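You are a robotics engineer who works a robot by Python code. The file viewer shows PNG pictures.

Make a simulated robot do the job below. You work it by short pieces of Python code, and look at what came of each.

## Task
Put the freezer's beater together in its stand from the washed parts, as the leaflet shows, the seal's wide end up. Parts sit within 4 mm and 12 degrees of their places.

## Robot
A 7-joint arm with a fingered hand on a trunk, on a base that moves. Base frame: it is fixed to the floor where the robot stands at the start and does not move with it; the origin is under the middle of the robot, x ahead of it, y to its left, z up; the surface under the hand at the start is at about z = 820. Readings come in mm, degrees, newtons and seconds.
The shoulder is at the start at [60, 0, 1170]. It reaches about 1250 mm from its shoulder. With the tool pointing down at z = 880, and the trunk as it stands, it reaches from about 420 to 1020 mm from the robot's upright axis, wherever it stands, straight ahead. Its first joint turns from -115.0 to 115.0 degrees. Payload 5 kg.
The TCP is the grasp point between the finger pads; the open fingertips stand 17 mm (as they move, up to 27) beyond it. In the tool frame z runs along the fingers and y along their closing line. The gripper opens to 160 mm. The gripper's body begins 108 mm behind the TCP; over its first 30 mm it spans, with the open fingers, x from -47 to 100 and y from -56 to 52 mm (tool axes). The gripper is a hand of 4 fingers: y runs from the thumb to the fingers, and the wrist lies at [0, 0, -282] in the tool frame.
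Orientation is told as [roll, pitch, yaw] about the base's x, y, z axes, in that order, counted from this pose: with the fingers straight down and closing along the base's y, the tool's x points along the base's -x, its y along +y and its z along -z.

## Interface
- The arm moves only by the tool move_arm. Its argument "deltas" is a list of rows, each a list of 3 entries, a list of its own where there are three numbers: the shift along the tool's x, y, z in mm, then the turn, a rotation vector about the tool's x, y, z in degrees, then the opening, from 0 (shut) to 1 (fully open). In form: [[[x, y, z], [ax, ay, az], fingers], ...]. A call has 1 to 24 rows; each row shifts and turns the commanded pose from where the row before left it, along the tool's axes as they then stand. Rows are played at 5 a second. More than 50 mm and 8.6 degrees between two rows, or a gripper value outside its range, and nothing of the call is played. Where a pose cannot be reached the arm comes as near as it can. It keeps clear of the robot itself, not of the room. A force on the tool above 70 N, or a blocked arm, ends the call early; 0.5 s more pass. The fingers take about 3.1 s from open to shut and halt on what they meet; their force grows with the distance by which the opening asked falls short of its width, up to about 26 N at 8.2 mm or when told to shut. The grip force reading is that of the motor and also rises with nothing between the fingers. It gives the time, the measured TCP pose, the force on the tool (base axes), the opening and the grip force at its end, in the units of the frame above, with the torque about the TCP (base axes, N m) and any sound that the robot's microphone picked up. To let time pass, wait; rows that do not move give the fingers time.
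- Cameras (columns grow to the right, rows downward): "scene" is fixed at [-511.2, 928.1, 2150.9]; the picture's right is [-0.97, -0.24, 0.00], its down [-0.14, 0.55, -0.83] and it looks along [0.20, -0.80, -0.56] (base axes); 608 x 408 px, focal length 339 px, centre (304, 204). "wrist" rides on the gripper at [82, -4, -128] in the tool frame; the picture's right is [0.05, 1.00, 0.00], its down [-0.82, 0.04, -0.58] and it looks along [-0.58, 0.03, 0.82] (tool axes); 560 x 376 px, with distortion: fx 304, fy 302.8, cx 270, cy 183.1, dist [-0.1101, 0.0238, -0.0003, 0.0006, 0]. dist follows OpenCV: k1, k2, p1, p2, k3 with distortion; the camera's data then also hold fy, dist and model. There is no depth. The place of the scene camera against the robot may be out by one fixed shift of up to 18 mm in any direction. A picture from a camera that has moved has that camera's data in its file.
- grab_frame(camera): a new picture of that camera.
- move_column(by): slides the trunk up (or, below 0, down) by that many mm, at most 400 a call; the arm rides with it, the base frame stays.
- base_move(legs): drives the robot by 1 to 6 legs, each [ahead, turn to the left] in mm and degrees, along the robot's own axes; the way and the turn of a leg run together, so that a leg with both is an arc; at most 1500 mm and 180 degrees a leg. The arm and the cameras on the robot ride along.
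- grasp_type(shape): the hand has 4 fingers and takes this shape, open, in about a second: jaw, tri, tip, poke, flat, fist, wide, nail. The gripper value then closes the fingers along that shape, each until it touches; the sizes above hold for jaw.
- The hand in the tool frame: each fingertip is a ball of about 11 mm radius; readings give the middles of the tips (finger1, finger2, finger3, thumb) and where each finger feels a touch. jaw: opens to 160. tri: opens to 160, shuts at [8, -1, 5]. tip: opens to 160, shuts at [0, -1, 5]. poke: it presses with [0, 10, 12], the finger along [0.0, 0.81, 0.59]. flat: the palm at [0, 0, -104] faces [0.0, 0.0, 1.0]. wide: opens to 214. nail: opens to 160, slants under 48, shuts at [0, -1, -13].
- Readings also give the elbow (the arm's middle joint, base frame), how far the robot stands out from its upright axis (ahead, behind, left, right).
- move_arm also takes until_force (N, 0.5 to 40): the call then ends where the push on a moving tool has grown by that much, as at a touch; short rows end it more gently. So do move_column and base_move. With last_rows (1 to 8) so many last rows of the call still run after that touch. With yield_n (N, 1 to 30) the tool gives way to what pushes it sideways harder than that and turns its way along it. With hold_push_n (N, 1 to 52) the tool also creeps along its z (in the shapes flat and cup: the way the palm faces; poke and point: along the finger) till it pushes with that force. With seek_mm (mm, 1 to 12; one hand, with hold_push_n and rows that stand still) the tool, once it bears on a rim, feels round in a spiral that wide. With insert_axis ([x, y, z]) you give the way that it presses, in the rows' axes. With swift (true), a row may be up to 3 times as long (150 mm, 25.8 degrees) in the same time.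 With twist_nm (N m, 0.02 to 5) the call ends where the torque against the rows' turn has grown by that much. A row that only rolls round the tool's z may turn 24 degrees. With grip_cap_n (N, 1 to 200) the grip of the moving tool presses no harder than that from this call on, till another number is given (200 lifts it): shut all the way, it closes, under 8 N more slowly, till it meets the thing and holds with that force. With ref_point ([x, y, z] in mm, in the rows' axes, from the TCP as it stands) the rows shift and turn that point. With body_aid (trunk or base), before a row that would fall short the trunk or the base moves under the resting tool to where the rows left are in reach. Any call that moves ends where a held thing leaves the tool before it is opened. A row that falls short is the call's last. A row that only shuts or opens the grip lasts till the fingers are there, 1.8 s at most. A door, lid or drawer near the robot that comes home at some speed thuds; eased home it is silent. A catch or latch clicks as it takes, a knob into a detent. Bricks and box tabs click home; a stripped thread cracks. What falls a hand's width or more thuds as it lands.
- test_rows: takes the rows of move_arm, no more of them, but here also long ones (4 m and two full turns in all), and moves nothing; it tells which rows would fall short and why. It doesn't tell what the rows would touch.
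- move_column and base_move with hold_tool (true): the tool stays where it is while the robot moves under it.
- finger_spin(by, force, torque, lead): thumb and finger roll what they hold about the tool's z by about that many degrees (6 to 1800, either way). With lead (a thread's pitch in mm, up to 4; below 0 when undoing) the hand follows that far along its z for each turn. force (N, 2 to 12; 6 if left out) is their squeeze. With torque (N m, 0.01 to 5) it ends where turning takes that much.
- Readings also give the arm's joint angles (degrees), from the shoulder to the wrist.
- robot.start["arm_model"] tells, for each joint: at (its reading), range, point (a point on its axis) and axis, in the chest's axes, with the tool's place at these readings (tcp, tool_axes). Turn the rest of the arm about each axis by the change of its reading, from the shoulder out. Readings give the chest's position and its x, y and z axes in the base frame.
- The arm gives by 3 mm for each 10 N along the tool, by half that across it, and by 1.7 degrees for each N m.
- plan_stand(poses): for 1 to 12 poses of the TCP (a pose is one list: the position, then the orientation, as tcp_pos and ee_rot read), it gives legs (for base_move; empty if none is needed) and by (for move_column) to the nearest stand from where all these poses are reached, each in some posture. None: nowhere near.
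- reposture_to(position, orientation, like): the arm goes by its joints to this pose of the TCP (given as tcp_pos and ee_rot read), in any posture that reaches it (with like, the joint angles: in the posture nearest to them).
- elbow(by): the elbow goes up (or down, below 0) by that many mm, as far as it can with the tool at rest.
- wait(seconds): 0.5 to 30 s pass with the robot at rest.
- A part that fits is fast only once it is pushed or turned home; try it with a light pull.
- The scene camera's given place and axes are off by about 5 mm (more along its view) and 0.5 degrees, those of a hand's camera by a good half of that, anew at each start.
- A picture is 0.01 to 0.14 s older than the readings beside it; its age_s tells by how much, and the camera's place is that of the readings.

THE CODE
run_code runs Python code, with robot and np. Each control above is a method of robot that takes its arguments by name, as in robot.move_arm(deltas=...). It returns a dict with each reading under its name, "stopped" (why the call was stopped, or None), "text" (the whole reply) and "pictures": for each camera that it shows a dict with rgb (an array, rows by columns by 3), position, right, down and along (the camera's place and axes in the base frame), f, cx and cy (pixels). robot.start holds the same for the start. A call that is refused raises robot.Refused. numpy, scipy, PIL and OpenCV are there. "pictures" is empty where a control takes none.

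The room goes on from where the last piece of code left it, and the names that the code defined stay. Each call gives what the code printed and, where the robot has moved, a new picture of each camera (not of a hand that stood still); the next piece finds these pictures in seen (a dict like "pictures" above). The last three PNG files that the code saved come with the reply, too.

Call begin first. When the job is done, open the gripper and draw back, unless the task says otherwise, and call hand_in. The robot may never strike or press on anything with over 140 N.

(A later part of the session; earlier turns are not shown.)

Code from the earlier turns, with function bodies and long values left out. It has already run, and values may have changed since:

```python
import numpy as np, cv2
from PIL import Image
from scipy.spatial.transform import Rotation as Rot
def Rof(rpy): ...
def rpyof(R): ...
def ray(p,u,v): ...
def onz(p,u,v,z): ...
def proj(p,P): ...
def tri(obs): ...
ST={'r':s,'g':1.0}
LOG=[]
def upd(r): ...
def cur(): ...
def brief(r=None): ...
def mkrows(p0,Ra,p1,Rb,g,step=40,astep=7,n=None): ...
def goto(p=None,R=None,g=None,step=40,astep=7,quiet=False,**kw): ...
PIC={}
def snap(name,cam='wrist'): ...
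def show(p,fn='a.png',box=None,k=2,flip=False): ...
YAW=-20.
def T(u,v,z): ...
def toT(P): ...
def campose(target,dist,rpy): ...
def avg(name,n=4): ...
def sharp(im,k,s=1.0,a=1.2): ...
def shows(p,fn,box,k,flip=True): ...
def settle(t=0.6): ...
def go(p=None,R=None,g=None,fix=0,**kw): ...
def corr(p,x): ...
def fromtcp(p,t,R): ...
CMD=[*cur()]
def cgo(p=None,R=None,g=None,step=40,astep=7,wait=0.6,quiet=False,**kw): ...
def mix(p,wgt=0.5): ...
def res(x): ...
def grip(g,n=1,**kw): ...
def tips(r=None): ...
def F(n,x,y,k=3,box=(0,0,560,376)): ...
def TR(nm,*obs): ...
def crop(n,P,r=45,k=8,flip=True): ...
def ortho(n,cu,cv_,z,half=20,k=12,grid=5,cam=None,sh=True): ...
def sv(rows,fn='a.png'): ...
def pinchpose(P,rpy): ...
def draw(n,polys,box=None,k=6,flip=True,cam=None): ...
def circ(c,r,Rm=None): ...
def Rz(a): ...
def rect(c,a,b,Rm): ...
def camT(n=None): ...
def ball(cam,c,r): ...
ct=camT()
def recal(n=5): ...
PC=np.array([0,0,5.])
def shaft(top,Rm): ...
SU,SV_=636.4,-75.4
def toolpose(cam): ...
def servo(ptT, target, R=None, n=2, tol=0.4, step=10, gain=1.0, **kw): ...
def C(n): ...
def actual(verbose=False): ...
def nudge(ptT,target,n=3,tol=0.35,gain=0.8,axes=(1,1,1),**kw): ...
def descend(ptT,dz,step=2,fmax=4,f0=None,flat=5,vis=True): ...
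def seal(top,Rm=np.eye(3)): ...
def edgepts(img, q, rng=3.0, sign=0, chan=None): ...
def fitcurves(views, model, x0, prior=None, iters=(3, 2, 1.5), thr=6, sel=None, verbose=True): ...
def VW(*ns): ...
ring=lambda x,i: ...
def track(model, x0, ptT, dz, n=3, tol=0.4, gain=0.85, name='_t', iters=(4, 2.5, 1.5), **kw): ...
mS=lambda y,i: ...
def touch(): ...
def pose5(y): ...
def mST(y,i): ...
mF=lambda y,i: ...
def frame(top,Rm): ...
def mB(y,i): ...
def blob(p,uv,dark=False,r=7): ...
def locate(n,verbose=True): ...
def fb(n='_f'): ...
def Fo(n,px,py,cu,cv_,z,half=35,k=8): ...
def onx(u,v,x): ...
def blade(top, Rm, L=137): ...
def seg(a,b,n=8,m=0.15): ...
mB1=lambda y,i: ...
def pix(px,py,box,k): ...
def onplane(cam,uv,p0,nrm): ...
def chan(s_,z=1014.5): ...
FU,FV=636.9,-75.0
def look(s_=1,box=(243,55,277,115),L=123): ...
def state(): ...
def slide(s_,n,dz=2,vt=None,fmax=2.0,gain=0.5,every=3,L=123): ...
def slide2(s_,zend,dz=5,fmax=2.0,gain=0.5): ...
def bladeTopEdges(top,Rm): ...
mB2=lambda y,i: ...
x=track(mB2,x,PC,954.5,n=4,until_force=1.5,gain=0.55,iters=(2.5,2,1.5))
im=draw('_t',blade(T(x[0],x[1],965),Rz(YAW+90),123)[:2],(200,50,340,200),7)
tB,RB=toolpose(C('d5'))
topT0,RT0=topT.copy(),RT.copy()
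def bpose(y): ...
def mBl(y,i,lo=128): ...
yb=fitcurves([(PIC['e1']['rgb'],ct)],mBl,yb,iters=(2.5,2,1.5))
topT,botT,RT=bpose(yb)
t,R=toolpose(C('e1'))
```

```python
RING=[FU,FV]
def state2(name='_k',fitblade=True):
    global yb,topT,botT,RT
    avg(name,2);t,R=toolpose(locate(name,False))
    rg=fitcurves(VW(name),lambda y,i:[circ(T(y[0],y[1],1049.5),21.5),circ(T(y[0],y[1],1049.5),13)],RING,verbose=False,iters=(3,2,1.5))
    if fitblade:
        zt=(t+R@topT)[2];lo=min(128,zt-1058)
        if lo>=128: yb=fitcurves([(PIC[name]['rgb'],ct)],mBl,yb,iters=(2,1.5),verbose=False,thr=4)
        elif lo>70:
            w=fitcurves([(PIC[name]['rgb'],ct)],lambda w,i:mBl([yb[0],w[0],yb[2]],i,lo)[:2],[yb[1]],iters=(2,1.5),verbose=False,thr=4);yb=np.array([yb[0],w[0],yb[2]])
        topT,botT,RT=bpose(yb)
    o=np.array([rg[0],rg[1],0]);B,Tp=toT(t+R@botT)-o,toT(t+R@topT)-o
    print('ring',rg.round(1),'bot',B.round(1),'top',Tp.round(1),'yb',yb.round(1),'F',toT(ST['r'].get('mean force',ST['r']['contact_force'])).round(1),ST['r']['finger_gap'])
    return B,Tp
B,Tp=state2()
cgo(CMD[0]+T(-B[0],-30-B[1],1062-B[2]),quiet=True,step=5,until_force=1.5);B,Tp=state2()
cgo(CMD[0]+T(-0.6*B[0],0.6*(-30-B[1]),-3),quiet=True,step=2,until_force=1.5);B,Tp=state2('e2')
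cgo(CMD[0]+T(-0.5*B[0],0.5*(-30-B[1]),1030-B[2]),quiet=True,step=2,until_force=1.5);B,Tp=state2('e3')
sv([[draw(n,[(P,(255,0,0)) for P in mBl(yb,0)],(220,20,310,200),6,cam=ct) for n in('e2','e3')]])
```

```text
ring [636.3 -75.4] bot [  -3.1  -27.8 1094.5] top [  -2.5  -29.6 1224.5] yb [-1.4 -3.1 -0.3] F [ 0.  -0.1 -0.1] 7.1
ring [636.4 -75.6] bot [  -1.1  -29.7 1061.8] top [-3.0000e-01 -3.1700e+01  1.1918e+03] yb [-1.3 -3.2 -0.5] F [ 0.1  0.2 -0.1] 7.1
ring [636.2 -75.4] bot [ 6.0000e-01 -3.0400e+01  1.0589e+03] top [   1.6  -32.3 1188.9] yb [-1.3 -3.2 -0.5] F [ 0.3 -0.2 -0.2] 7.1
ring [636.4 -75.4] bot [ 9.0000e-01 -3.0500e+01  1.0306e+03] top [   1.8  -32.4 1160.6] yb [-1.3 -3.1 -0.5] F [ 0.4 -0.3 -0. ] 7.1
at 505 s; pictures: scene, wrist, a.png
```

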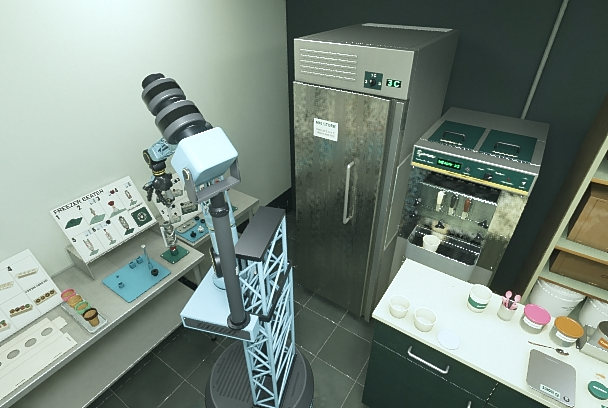

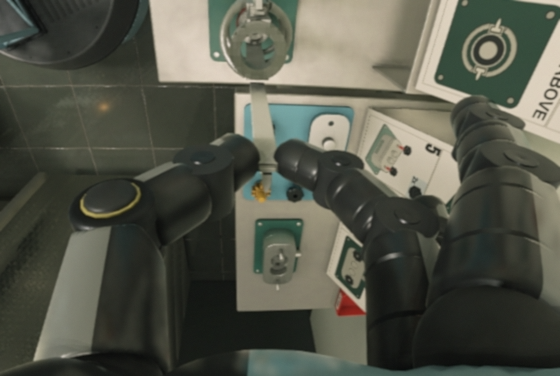

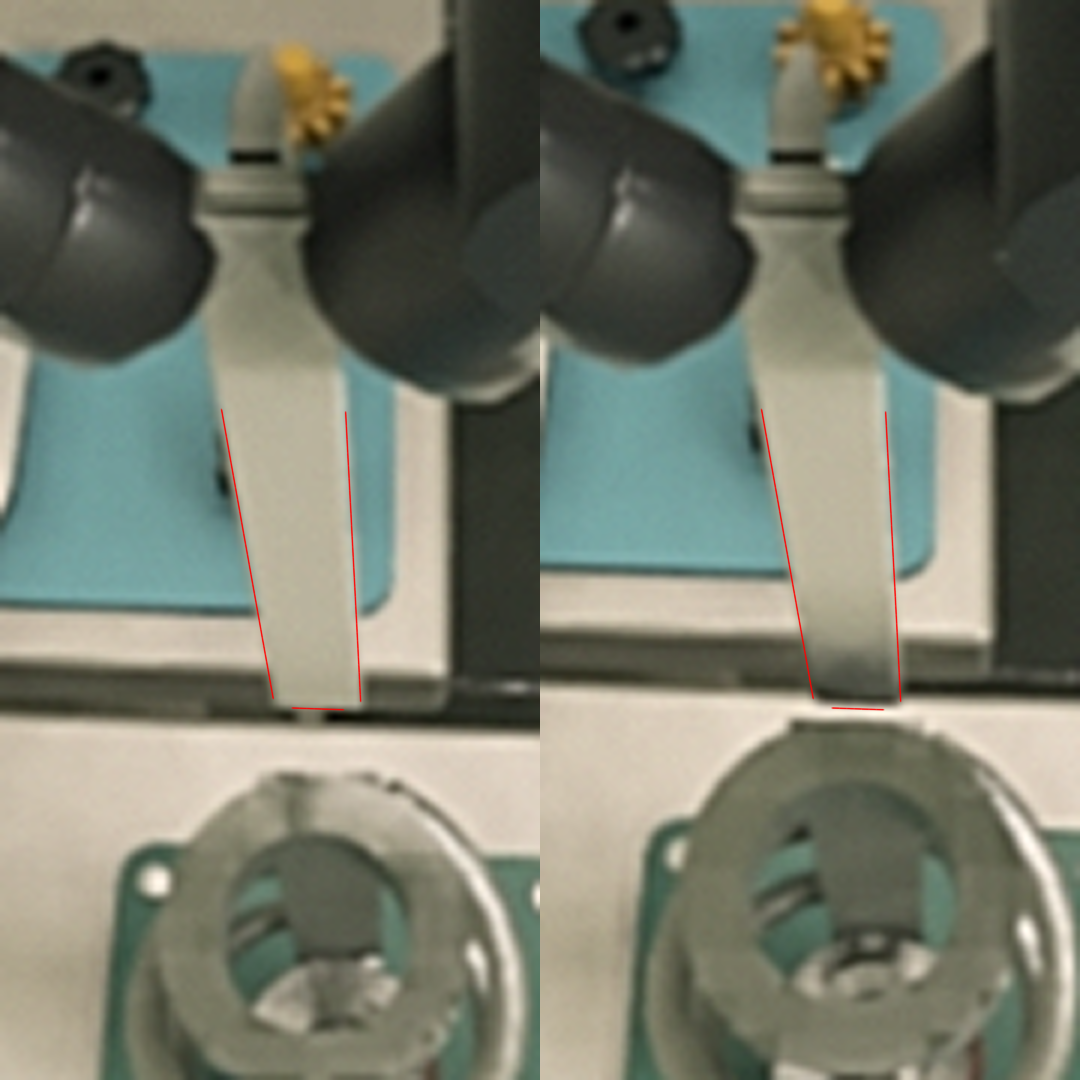

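```python
np.set_printoptions(suppress=True)
cgo(CMD[0]+T(-0.6,5,0),quiet=True,step=1);B,Tp=state2()
for i in range(3):
    cgo(CMD[0]+T(-0.5*B[0],0.7*(-24.3-Tp[1]),-0.7),quiet=True,step=1);B,Tp=state2('e4')
sv([[draw('e4',[(P,(255,0,0)) for P in mBl(yb,0)],(220,20,310,200),6,cam=ct),sharp(PIC['e4']['rgb'][20:200,220:310],6)[::-1,::-1]]])
```

```text
ring [636.4 -75.7] bot [   0.9  -25.9 1031.2] top [   1.9  -27.9 1161.2] yb [-1.3 -3.2 -0.5] F [-0.  -0.3 -0.3] 7.1
ring [637.  -75.5] bot [  -0.   -23.4 1030.4] top [   1.   -25.3 1160.4] yb [-1.3 -3.3 -0.5] F [ 0.1 -0.3  0.1] 7.1
ring [636.5 -75.5] bot [   0.1  -23.  1029.6] top [   0.5  -24.9 1159.6] yb [-1.3 -2.8 -0.5] F [-0.2  0.2 -0.1] 7.6
ring [636.9 -75.4] bot [   0.1  -22.9 1028.9] top [   0.6  -25.  1158.9] yb [-1.3 -2.8 -0.5] F [-0.2  0.  -0.1] 7.6
at 511 s; pictures: scene, wrist, a.png
```

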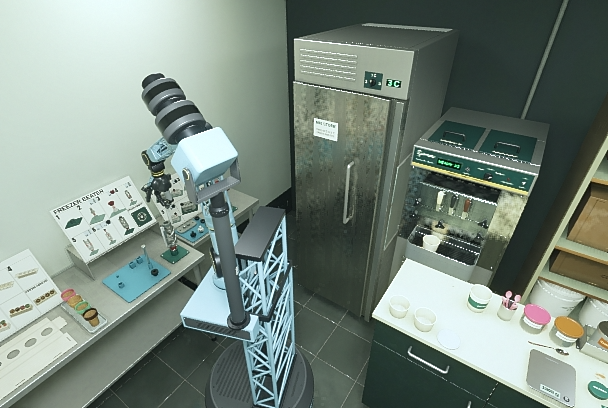

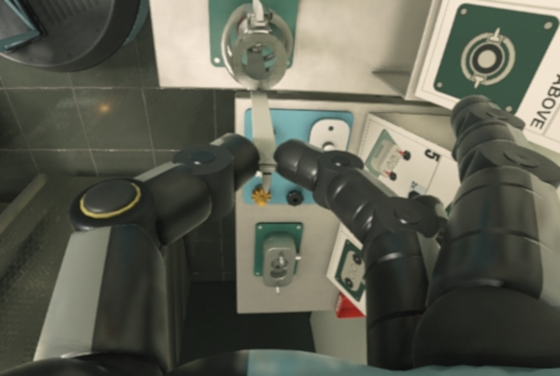

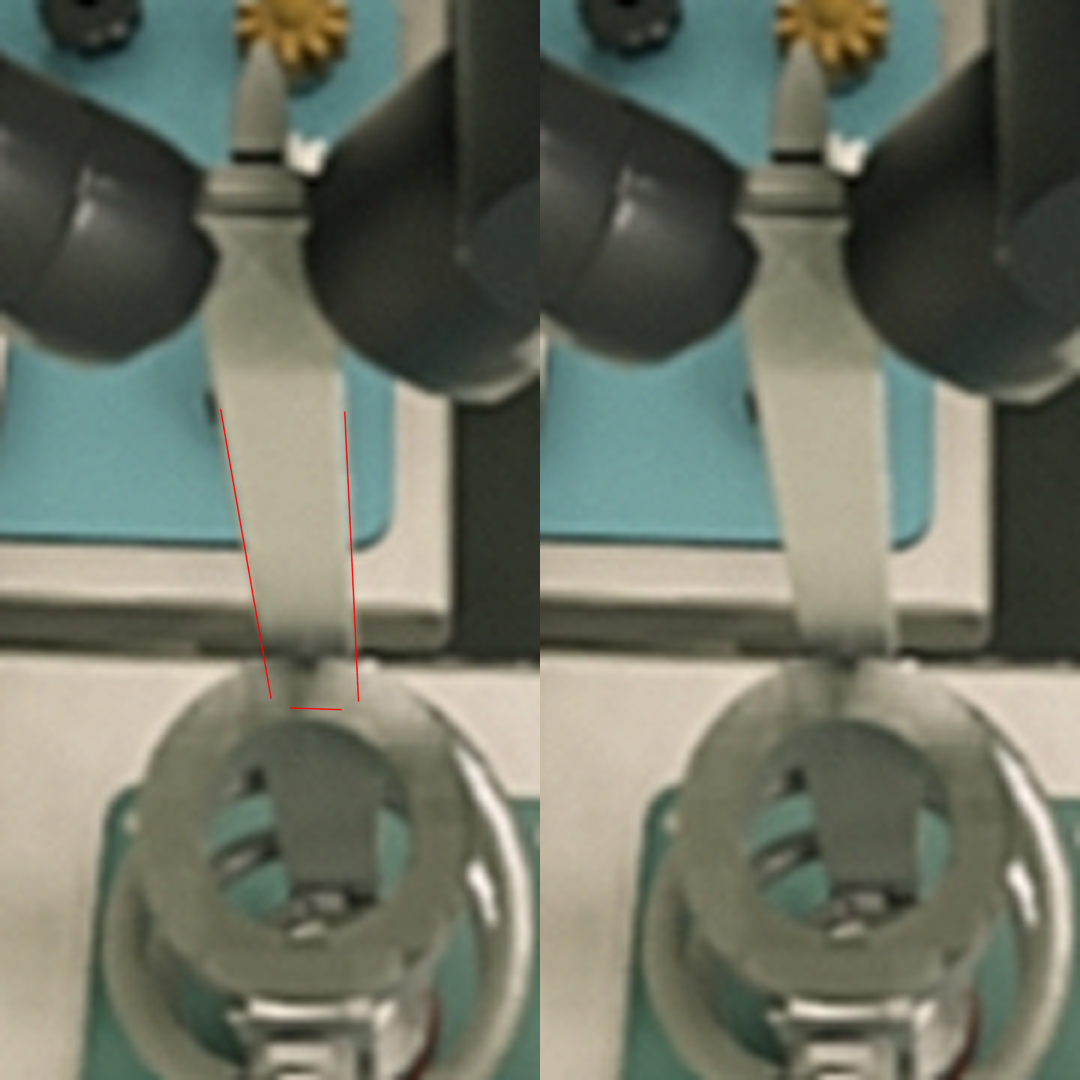

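```python
for i in range(15):
    cgo(CMD[0]+T(np.clip(-0.45*B[0],-1,1),np.clip(0.45*(-23.7-Tp[1]),-1,1),-2),quiet=True,step=1,wait=0.5);B,Tp=state2('e5')
    if ST['r']['stopped'] or ST['r']['mean force'][2]>1.2: break
sv([[draw('e5',[(P,(255,0,0)) for P in mBl(yb,0)],(220,20,310,200),6,cam=ct),sharp(PIC['e5']['rgb'][20:200,220:310],6)[::-1,::-1]]])
```

```text
ring [636.9 -74.9] bot [  -0.6  -22.3 1027.2] top [   0.   -24.2 1157.2] yb [-1.3 -2.9 -0.5] F [ 0.  -0.2 -0.2] 7.6
ring [637. -75.] bot [  -0.5  -22.2 1025.7] top [   0.1  -24.1 1155.7] yb [-1.3 -2.9 -0.5] F [-0.1 -0.1 -0.2] 7.6
ring [636.8 -74.8] bot [   0.5  -21.8 1023.7] top [   1.1  -23.7 1153.7] yb [-1.3 -3.  -0.5] F [ 0.1 -0.  -0.1] 7.6
ring [636.7 -75. ] bot [  -0.1  -22.5 1021. ] top [   0.4  -24.5 1151. ] yb [-1.3 -2.9 -0.5] F [ 0.  -0.3  0. ] 7.6
ring [636.8 -74.7] bot [  -0.7  -22.1 1018.8] top [  -0.1  -24.  1148.8] yb [-1.3 -2.9 -0.5] F [ 0.1 -0.2 -0.4] 7.6
ring [637.1 -74.3] bot [   0.3  -22.  1016.9] top [   1.2  -23.8 1146.9] yb [-1.3 -3.1 -0.5] F [ 0.1 -0.1  0.1] 7.6
ring [637.5 -74.4] bot [  -0.1  -21.9 1015.1] top [   0.9  -23.8 1145.1] yb [-1.3 -3.2 -0.5] F [ 0.3  0.2 -0.2] 7.6
ring [637.2 -74.5] bot [   0.1  -22.2 1011.2] top [   1.   -24.1 1141.2] yb [-1.3 -3.2 -0.5] F [ 0.2 -0.3 -0.3] 7.6
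ring [636.8 -73.8] bot [  -0.3  -20.9 1010.7] top [   0.4  -22.6 1140.7] yb [-1.3 -3.1 -0.5] F [ 0.  -0.  -0.2] 7.6
ring [637.7 -74.5] bot [   0.   -22.5 1006.8] top [   1.3  -24.4 1136.8] yb [-1.3 -3.4 -0.5] F [-0.3 -0.5 -0.5] 7.6
ring [637.3 -74.5] bot [   0.1  -22.2 1004.9] top [   0.7  -24.1 1134.9] yb [-1.3 -2.8 -0.5] F [-0.3  0.2 -0.4] 7.6
ring [637.2 -74. ] bot [  -0.4  -21.8 1003.1] top [   0.3  -23.5 1133.1] yb [-1.3 -3.  -0.5] F [-0.2 -0.  -0.3] 7.6
ring [637.1 -75.2] bot [  -0.1  -22.5 1001.4] top [   0.9  -24.1 1131.4] yb [-1.3 -3.2 -0.5] F [0.  0.4 0. ] 7.6
ring [637.5 -75.5] bot [ -0.4 -22.2 999.5] top [   1.4  -23.8 1129.5] yb [-1.3 -3.9 -0.5] F [ 0.   0.5 -0.4] 7.6
ring [637.3 -75.4] bot [ -0.4 -22.1 998.8] top [   1.5  -23.6 1128.8] yb [-1.3 -4.  -0.5] F [ 0.  -0.2 -0.3] 7.6
at 531 s; pictures: scene, wrist, a.png
```

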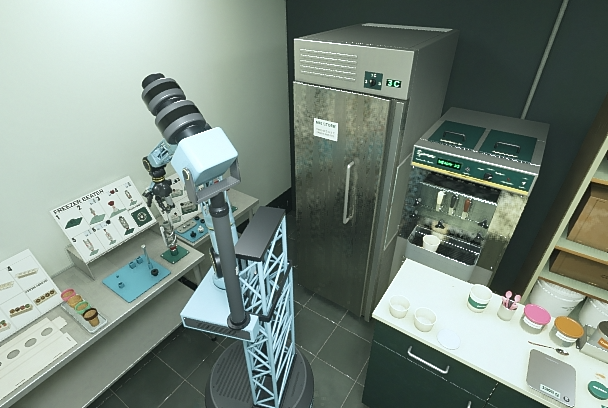

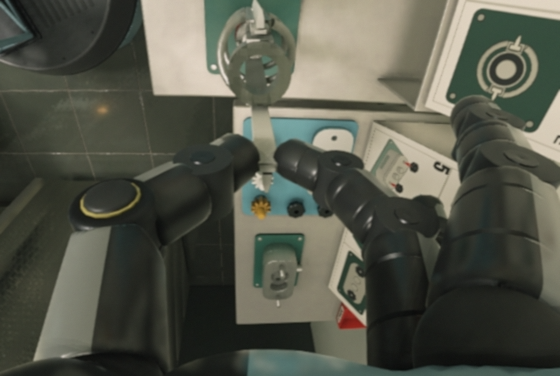

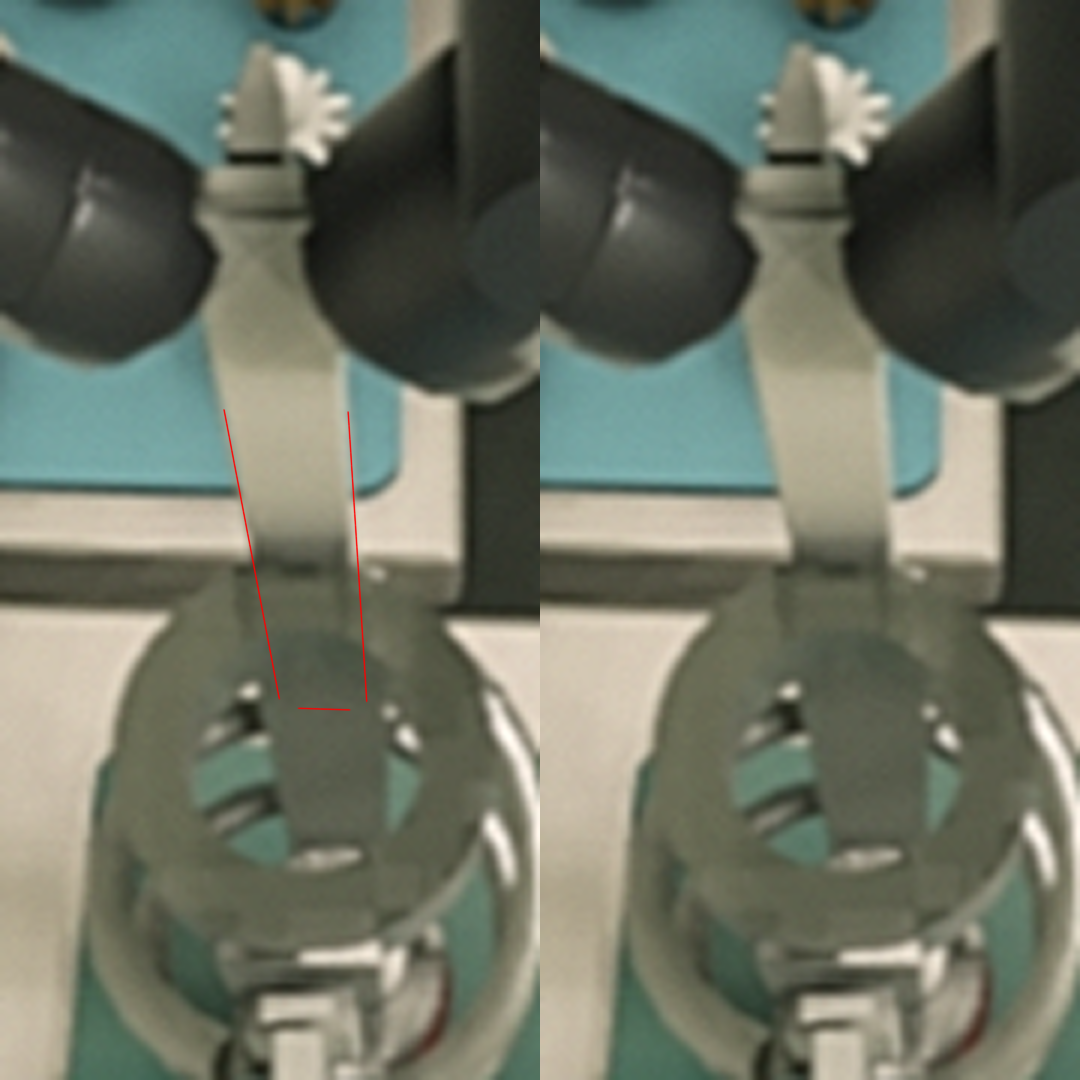

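```python
for i in range(20):
    if Tp[2]<1072: break
    cgo(CMD[0]+T(np.clip(-0.45*Tp[0],-1,1),np.clip(0.45*(-25-Tp[1]),-1,1),-min(5,Tp[2]-1071)),quiet=True,step=1.5,wait=0.5,until_force=3);B,Tp=state2('e6',False)
    if ST['r']['stopped'] or ST['r']['mean force'][2]>1.2: break
sv([[sharp(PIC['e6']['rgb'][20:200,200:330],6)[::-1,::-1]]])
```

```text
ring [637.1 -75.6] bot [ -0.8 -23.  993.1] top [   1.1  -24.5 1123.2] yb [-1.3 -4.  -0.5] F [-0.2 -0.3 -0.6] 7.6
ring [636.8 -75. ] bot [ -1.3 -22.2 988.2] top [   0.6  -23.9 1118.2] yb [-1.3 -4.  -0.5] F [-0.  -0.2  0. ] 7.6
ring [636.8 -75. ] bot [ -1.5 -22.5 984.1] top [   0.4  -24.2 1114.2] yb [-1.3 -4.  -0.5] F [ 0.   0.  -0.1] 7.6
ring [637.1 -75.3] bot [ -1.7 -23.8 979.3] top [   0.2  -25.4 1109.4] yb [-1.3 -4.  -0.5] F [-0.1  0.1 -0.1] 7.6
ring [637.4 -75.4] bot [ -2.  -22.8 973.6] top [  -0.2  -24.5 1103.6] yb [-1.3 -4.  -0.5] F [ 0.1  0.  -0.2] 7.6
ring [636.6 -75.2] bot [ -2.  -24.6 968.5] top [  -0.1  -26.3 1098.5] yb [-1.3 -4.  -0.5] F [0.2 0.1 0.2] 7.6
ring [637.5 -74.8] bot [ -1.7 -22.9 963.7] top [   0.2  -24.6 1093.7] yb [-1.3 -4.  -0.5] F [-0.1  0.   0. ] 7.6
ring [636.9 -75. ] bot [ -2.4 -23.7 959.4] top [  -0.4  -25.3 1089.5] yb [-1.3 -4.  -0.5] F [ 0.   0.  -0.2] 7.6
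ring [637.  -75.4] bot [ -1.5 -23.3 953.8] top [   0.5  -24.8 1083.8] yb [-1.3 -4.  -0.5] F [-0.  -0.1 -0.1] 7.6
ring [637.7 -74.9] bot [ -1.5 -23.6 950.2] top [   0.3  -25.2 1080.2] yb [-1.3 -4.  -0.5] F [ 0.1  0.3 -0.3] 7.6
ring [636.8 -75.2] bot [ -2.3 -24.7 943.1] top [  -0.5  -26.3 1073.1] yb [-1.3 -4.  -0.5] F [ 0.2 -0.3 -0.1] 7.6
ring [637.  -75.9] bot [ -1.6 -23.8 942.2] top [   0.2  -25.4 1072.2] yb [-1.3 -4.  -0.5] F [ 0.1  0.  -0.2] 7.6
ring [637.  -75.3] bot [ -2.3 -22.9 940.4] top [  -0.5  -24.5 1070.4] yb [-1.3 -4.  -0.5] F [0.  0.3 0.3] 7.6
at 552 s; pictures: scene, wrist, a.png
```

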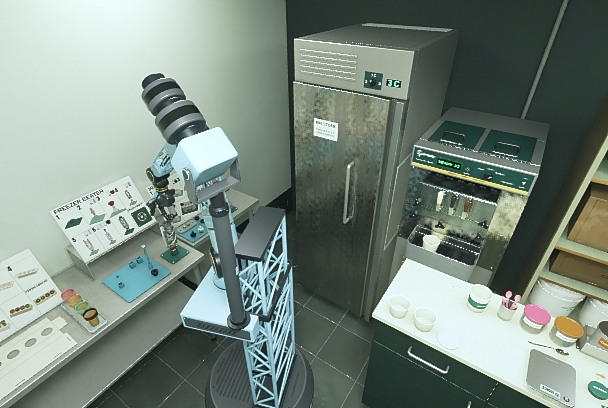

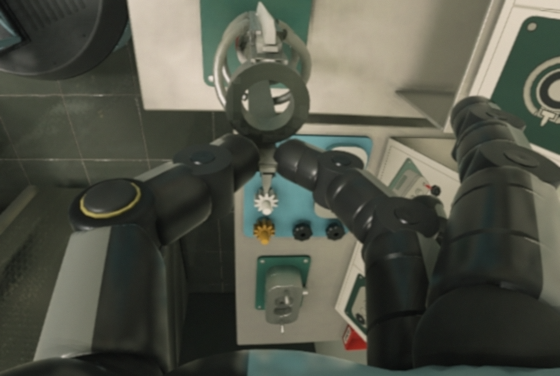

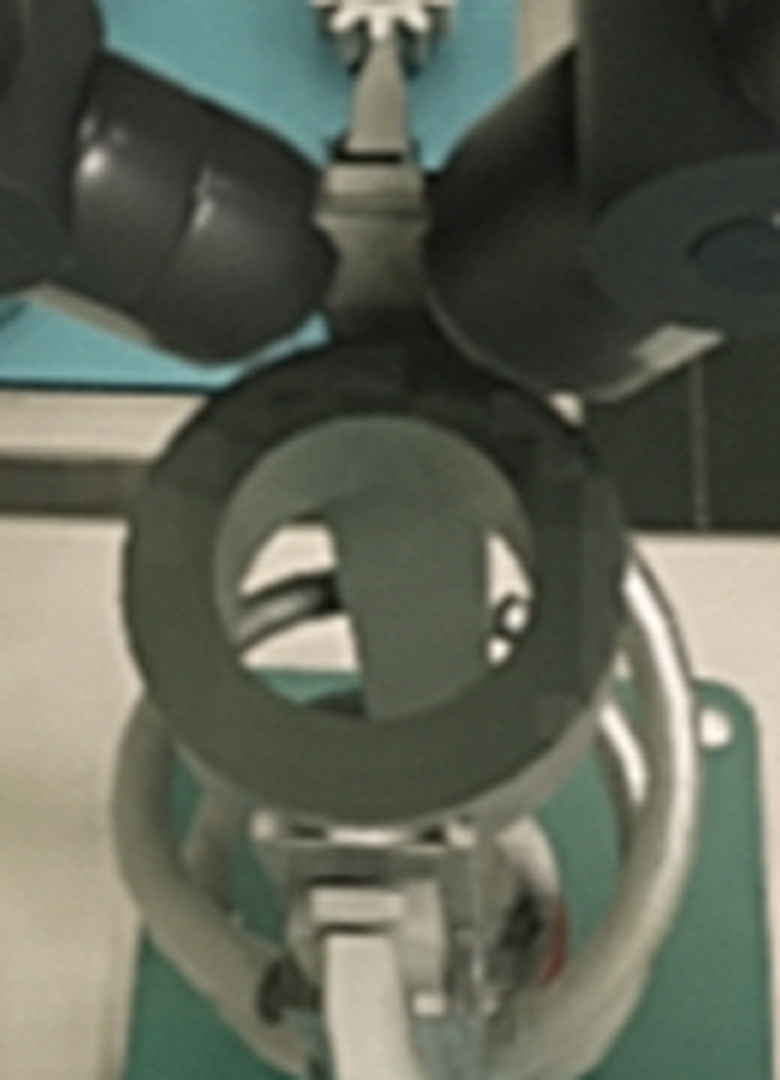

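```python
r=grip(0.1,4);r=grip(0.2,2);settle();touch()
cgo(CMD[0]+[0,0,50],step=5,quiet=True)
cgo(T(SU,SV_-15,1120),[0,0,YAW],g=0.8,astep=6);avg('a8');locate('a8')
cgo(T(SU-130,SV_,1120),[0,-20,YAW],quiet=True)
cgo(T(SU-110,SV_,1010),[0,-35,YAW]);avg('a9');locate('a9')
shows(PIC['a8'],'a.png',(190,20,370,220),6);shows(PIC['a9'],'b.png',(150,0,400,340),4)
```

```text
gap 31.2 gf 0.1 touch None F [0.11, -0.25, -0.13]
at [ 635.7  -90.9 1121.7] [0.2, 0.0, -20.1] err [-0.8 -0.2  1.7] [ 0.19 -0.07 -0.1 ] F [0.4, -0.07, 0.01] gap 126.7 gf 0.0
screws [2, 3] [ 0.29 -0.56 -0.06  0.11  0.04  0.05] 0.19
at [ 517.9  -74.7 1051.7] [0.2, -29.3, -20.1] err [-7.8  3.6 41.7] [2.11 5.3  0.01] F [0.12, 0.3, 0.15] gap 126.7 gf 0.1
screws [0, 1, 2, 3] [ 0.66 -0.18  0.31  0.04  0.16  0.05] 0.18
at 567 s; pictures: scene, wrist, a.png, b.png
```

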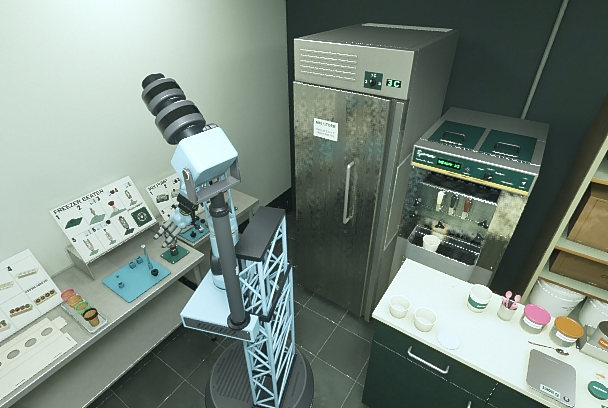

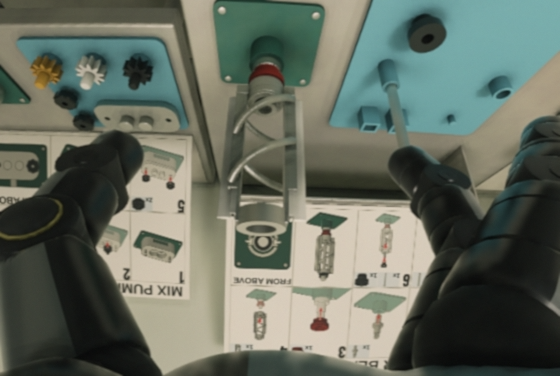

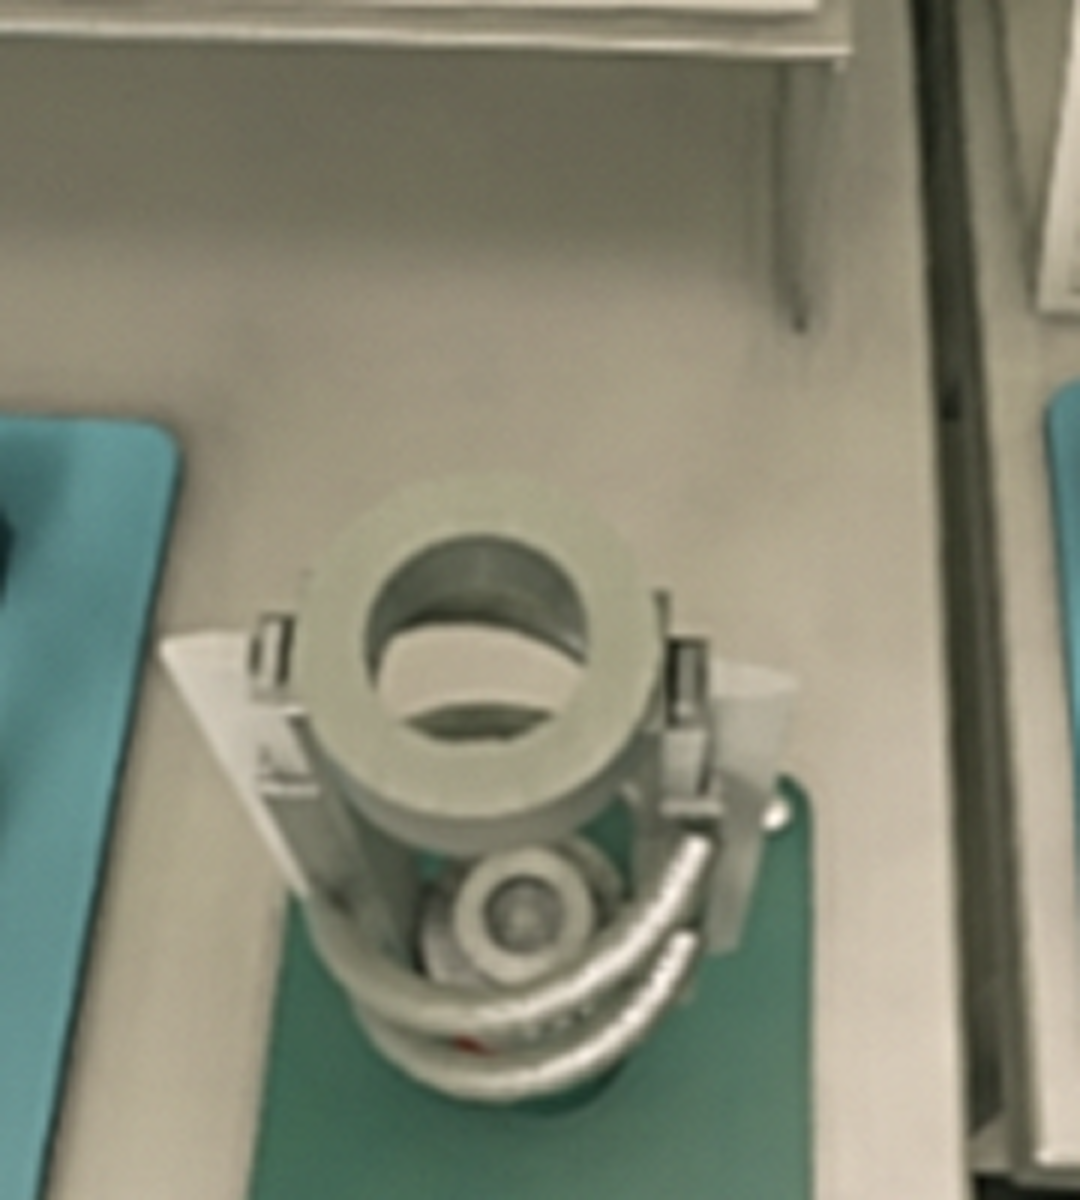

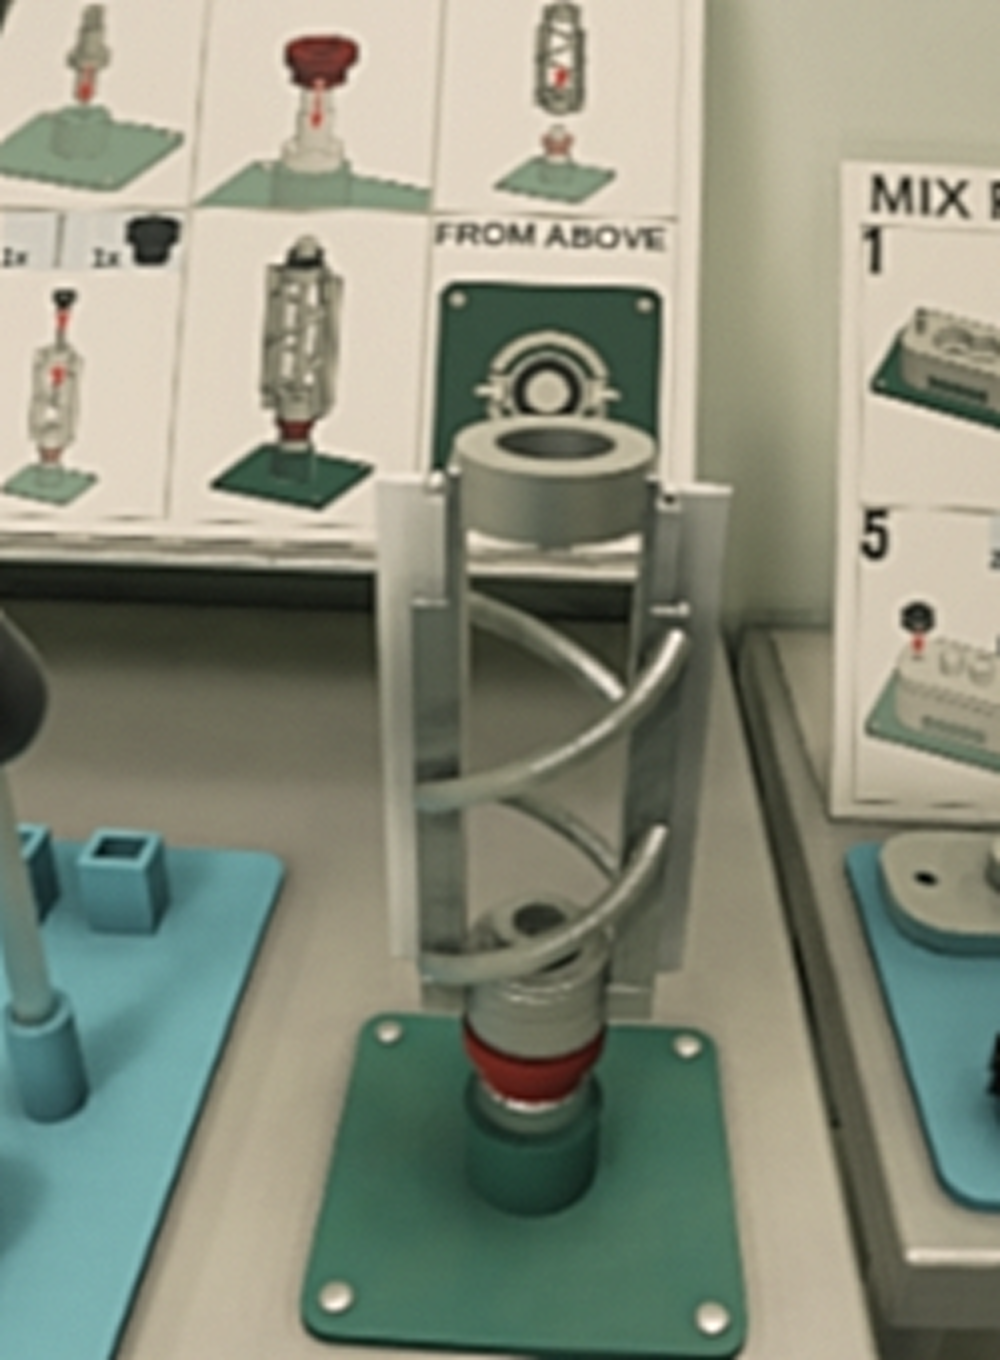

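```python
print(ST['r']['joint angles'])
CMD[:]=cur();LOG.clear()
cgo(CMD[0]+[0,0,80]);recal(1)
cgo(T(570,90,1130),[2,-12,YAW],g=0.35)
cgo(T(570,90,1060));cgo(T(575,90,1040));recal(3)
print(ST['r']['joint angles'])
cgo(T(570,90,940),step=10,until_force=2);avg('n1')
xb=fitcurves(VW('n1','r1','r2','r4','v1','v2','b4'),ring,[584.5,90,854,18.8,6.2])
def bearing(top,Rm=np.eye(3)):
    z=Rm[:,2];y=(255,255,0)
    return [(circ(top,18.8,Rm),y),(circ(top,6.2,Rm),y),(circ(top-10.5*z,18.8,Rm),y),(circ(top-27*z,12.4,Rm),(0,255,255))]
x=fitcurves(VW('n1'),lambda y,i:[circ(T(y[0],y[1],854),18.8),circ(T(y[0],y[1],854),6.2)],xb[:2])
x2=fitcurves(VW('r2'),lambda y,i:[circ(T(y[0],y[1],854),18.8),circ(T(y[0],y[1],854),6.2)],xb[:2])
sv([[draw(n,bearing(T(q[0],q[1],854)),crop(n,T(q[0],q[1],845),45)[1],8) for n,q in(('n1',x),('r2',x2))]])
```

```text
[71.3, 2.2, 35.3, 146.6, 63.6, 7.7, -168.0]
at [ 517.4  -75.2 1129.2] [0.2, -29.3, -20.1] err [-0.6 -0.3 -2.5] [0. 0. 0.] F [-0.11, -0.13, -0.39] gap 126.7 gf 0.1
recal [-0.6 -0.3 -2.5] [0. 0. 0.]
at [ 569.2   89.8 1131.6] [1.8, -12.3, -20.0] err [-0.8  0.1  1.6] [-0.29 -0.22 -0.04] F [-0.4, -0.39, 0.01] gap 57.5 gf 0.0
at [ 569.9   89.6 1060.4] [1.9, -12.0, -19.8] err [-0.2 -0.3  0.4] [-0.09  0.03  0.18] F [-0.24, -0.05, 0.1] gap 56.3 gf 0.0
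at [ 574.5   90.1 1043.8] [1.9, -12.0, -19.8] err [-0.4  0.3  3.8] [-0.09  0.03  0.18] F [0.08, -0.19, 0.22] gap 56.3 gf 0.1
recal [-0.47  0.02  1.93] [-0.16 -0.05  0.11]
[58.6, 17.2, 51.6, 129.8, -28.4, 29.8, -56.4]
at [572.5  88.3 940. ] [1.9, -12.0, -19.8] err [ 1.8 -2.4  0. ] [0.06 0.08 0.07] F [0.31, -0.04, -0.03] gap 56.3 gf 0.0
fit [585.41  89.77 853.24  19.02   6.28] n 396 med 0.21
fit [584.88  89.64] n 92 med 0.21
fit [584.74  89.81] n 95 med 0.1
at 579 s; pictures: scene, wrist, a.png
```

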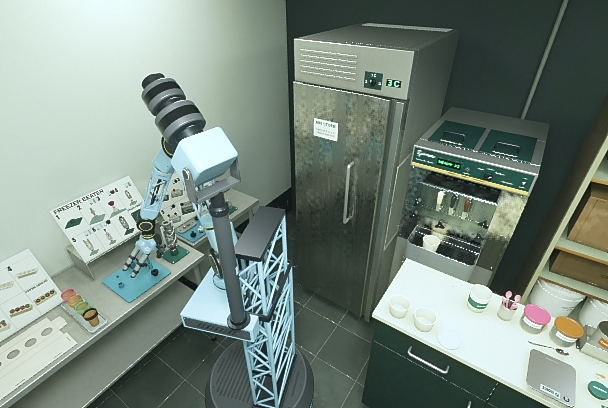

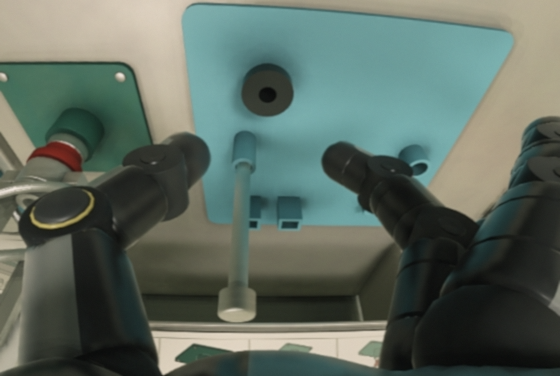

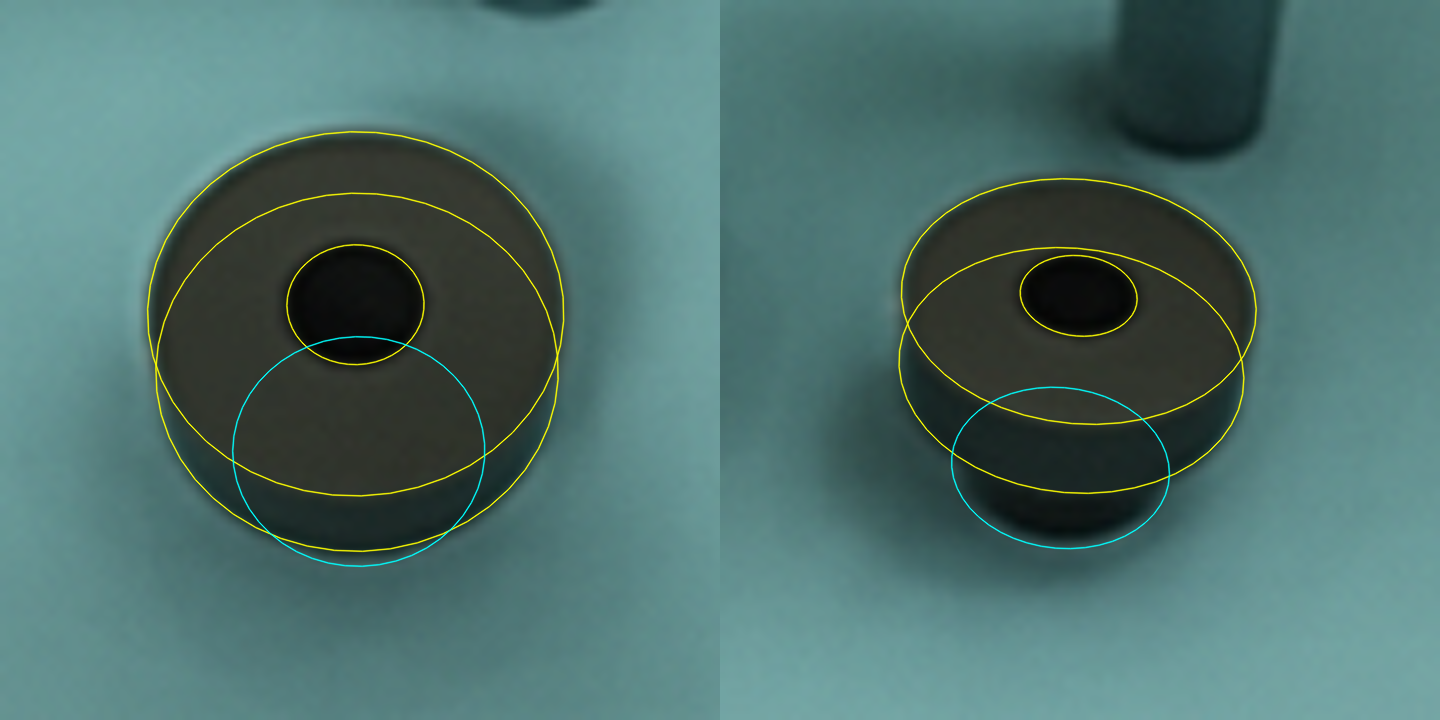

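```python
print(ST['r']['elbow'])
mN=lambda y,i:[circ(T(y[0],y[1],853.2),19),circ(T(y[0],y[1],853.2),6.25)]
x=track(mN,[585.4,89.7],PC,875,n=1,until_force=2)
x=track(mN,x,PC,849,n=4,until_force=2,gain=0.6)
def bearing(top,Rm=np.eye(3)):
    z=Rm[:,2];y=(255,255,0)
    return [(circ(top,19,Rm),y),(circ(top,6.25,Rm),y),(circ(top-10*z,19,Rm),y),(circ(top-26*z,12.4,Rm),(0,255,255))]
Image.fromarray(draw('_t',bearing(T(x[0],x[1],853.2)),(180,70,360,220),7)).save('a.png')
```

```text
[264.4, -144.2, 1607.0]
  part [585.34  89.67] left [ 11.78   1.72 -59.39] F [0.31, -0.04, -0.03]
  part [584.7   91.51] left [-0.09 -1.01 -0.52] F [-0.05, 0.52, -0.05]
  part [584.67  91.48] left [ -0.12  -1.03 -26.52] F [-0.05, 0.52, -0.05]
  part [584.62  91.61] left [-0.11  0.25 -0.07] F [-0.16, -0.08, 0.15]
at 584 s; pictures: scene, wrist, a.png
```

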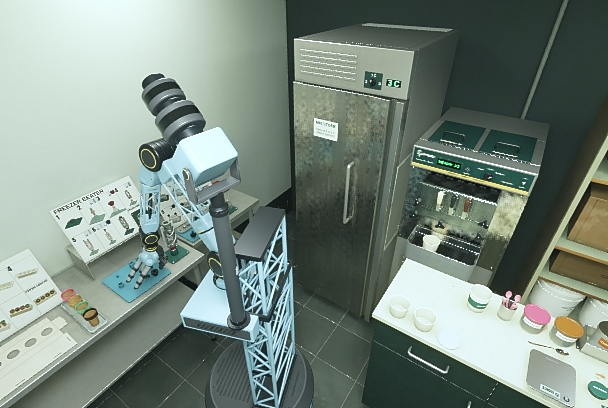

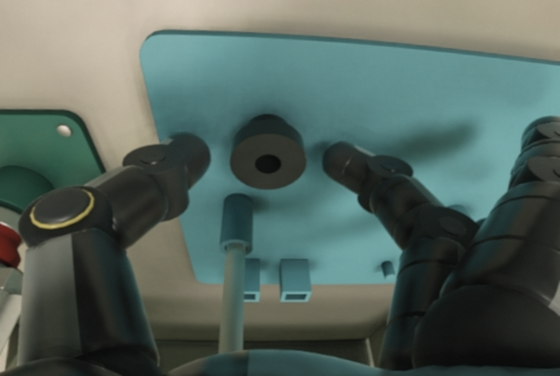

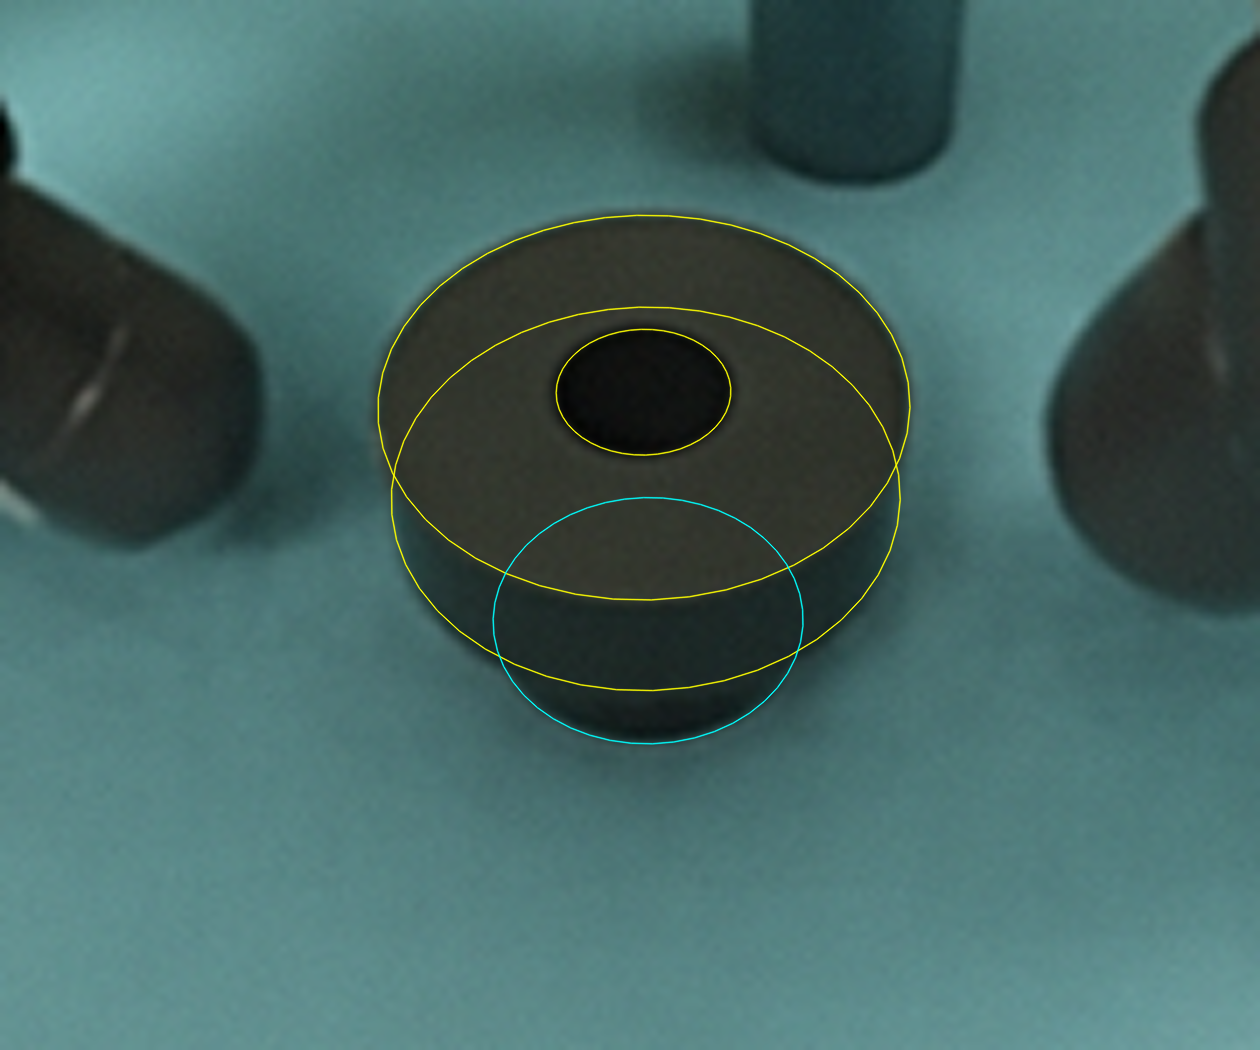

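```python
tN,RN=toolpose(C('_t'));topT0=RN.T@(T(x[0],x[1],853.2)-tN);RT0=RN.T@Rz(YAW)
grip(0.27,2); grip(0.16,5,grip_cap_n=14); settle(); touch(); avg('n2')
cgo(CMD[0]+[0,0,30],step=5); touch(); avg('n3')
def npose(y): return topT0+RT0@[y[0],y[1],0],RT0@Rot.from_euler('xy',y[2:4],degrees=True).as_matrix()
def mNT(y,i):
    c,Rm=npose(y);z=Rm[:,2];fr=np.r_[15:34]
    return [circ(c,19,Rm),circ(c,6.25,Rm),circ(c-10*z,19,Rm)[np.r_[14:19]],circ(c-10*z,19,Rm)[np.r_[30:35]],circ(c-26*z,12.3,Rm)[np.r_[19:30]]]
for n in('_t','n2','n3'): yn=fitcurves([(PIC[n]['rgb'],ct)],mNT,[0,0,0,0],thr=4)
cgo(CMD[0]*[1,1,0]+[0,0,1130]+T(-10,0,0),step=15)
cgo(T(SU,SV_,1130),[2,-12,YAW-90],astep=6,step=20);touch();print(ST['r']['joint angles'])
cgo(T(SU,SV_,1100),step=10);avg('n4');locate('n4');yn=fitcurves([(PIC['n4']['rgb'],ct)],mNT,yn,thr=4)
sv([[draw(n,[(P,(255,255,0)) for P in mNT(yn,0)],(210,60,320,200),7,cam=ct) for n in('n3','n4')]])
```

```text
gap 31.9 gf 13.5 touch [None, [0.1, 17.8, 6.2], None, [-0.3, -19.0, 5.1]] F [-0.06, 0.06, -0.31]
at [583.   90.1 886.1] [1.9, -12.0, -19.8] err [ 1.1 -1.   2. ] [0.06 0.08 0.07] F [0.36, -0.13, 0.01] gap 31.9 gf 13.8
gap 31.9 gf 13.8 touch [None, [-0.3, 18.4, 6.1], None, [0.5, -19.6, 3.7]] F [0.36, -0.13, 0.01]
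fit [-0.08  0.02 -0.02 -0.94] n 116 med 0.26
fit [ 0.13 -0.53 -0.21 -1.86] n 106 med 0.42
fit [ 0.12 -0.55 -0.25 -1.73] n 111 med 0.42
at [ 575.    89.  1131.4] [1.9, -12.0, -19.8] err [ 2.6 -2.7  1.4] [0.06 0.08 0.07] F [0.23, 0.08, -0.39] gap 31.9 gf 14.1
at [ 638.2  -77.8 1132.6] [2.1, -12.1, -110.0] err [ 0.9 -2.9  2.6] [-0.13 -0.06  0.02] F [0.02, 0.05, -0.28] gap 31.9 gf 13.9
gap 31.9 gf 13.9 touch [None, [0.4, 19.3, 5.9], None, [-0.7, -18.0, 4.1]] F [0.02, 0.05, -0.28]
[54.0, 18.1, 35.9, 110.2, -27.6, 56.1, 16.0]
at [ 640.7  -77.6 1102.6] [2.1, -12.1, -109.9] err [ 3.3 -3.5  2.6] [-0.13 -0.06  0.12] F [-0.02, 0.48, -0.29] gap 31.9 gf 13.5
no screws
fit [ 0.21  0.27 -1.22 -1.76] n 101 med 0.47
at 601 s; pictures: scene, wrist, a.png
```

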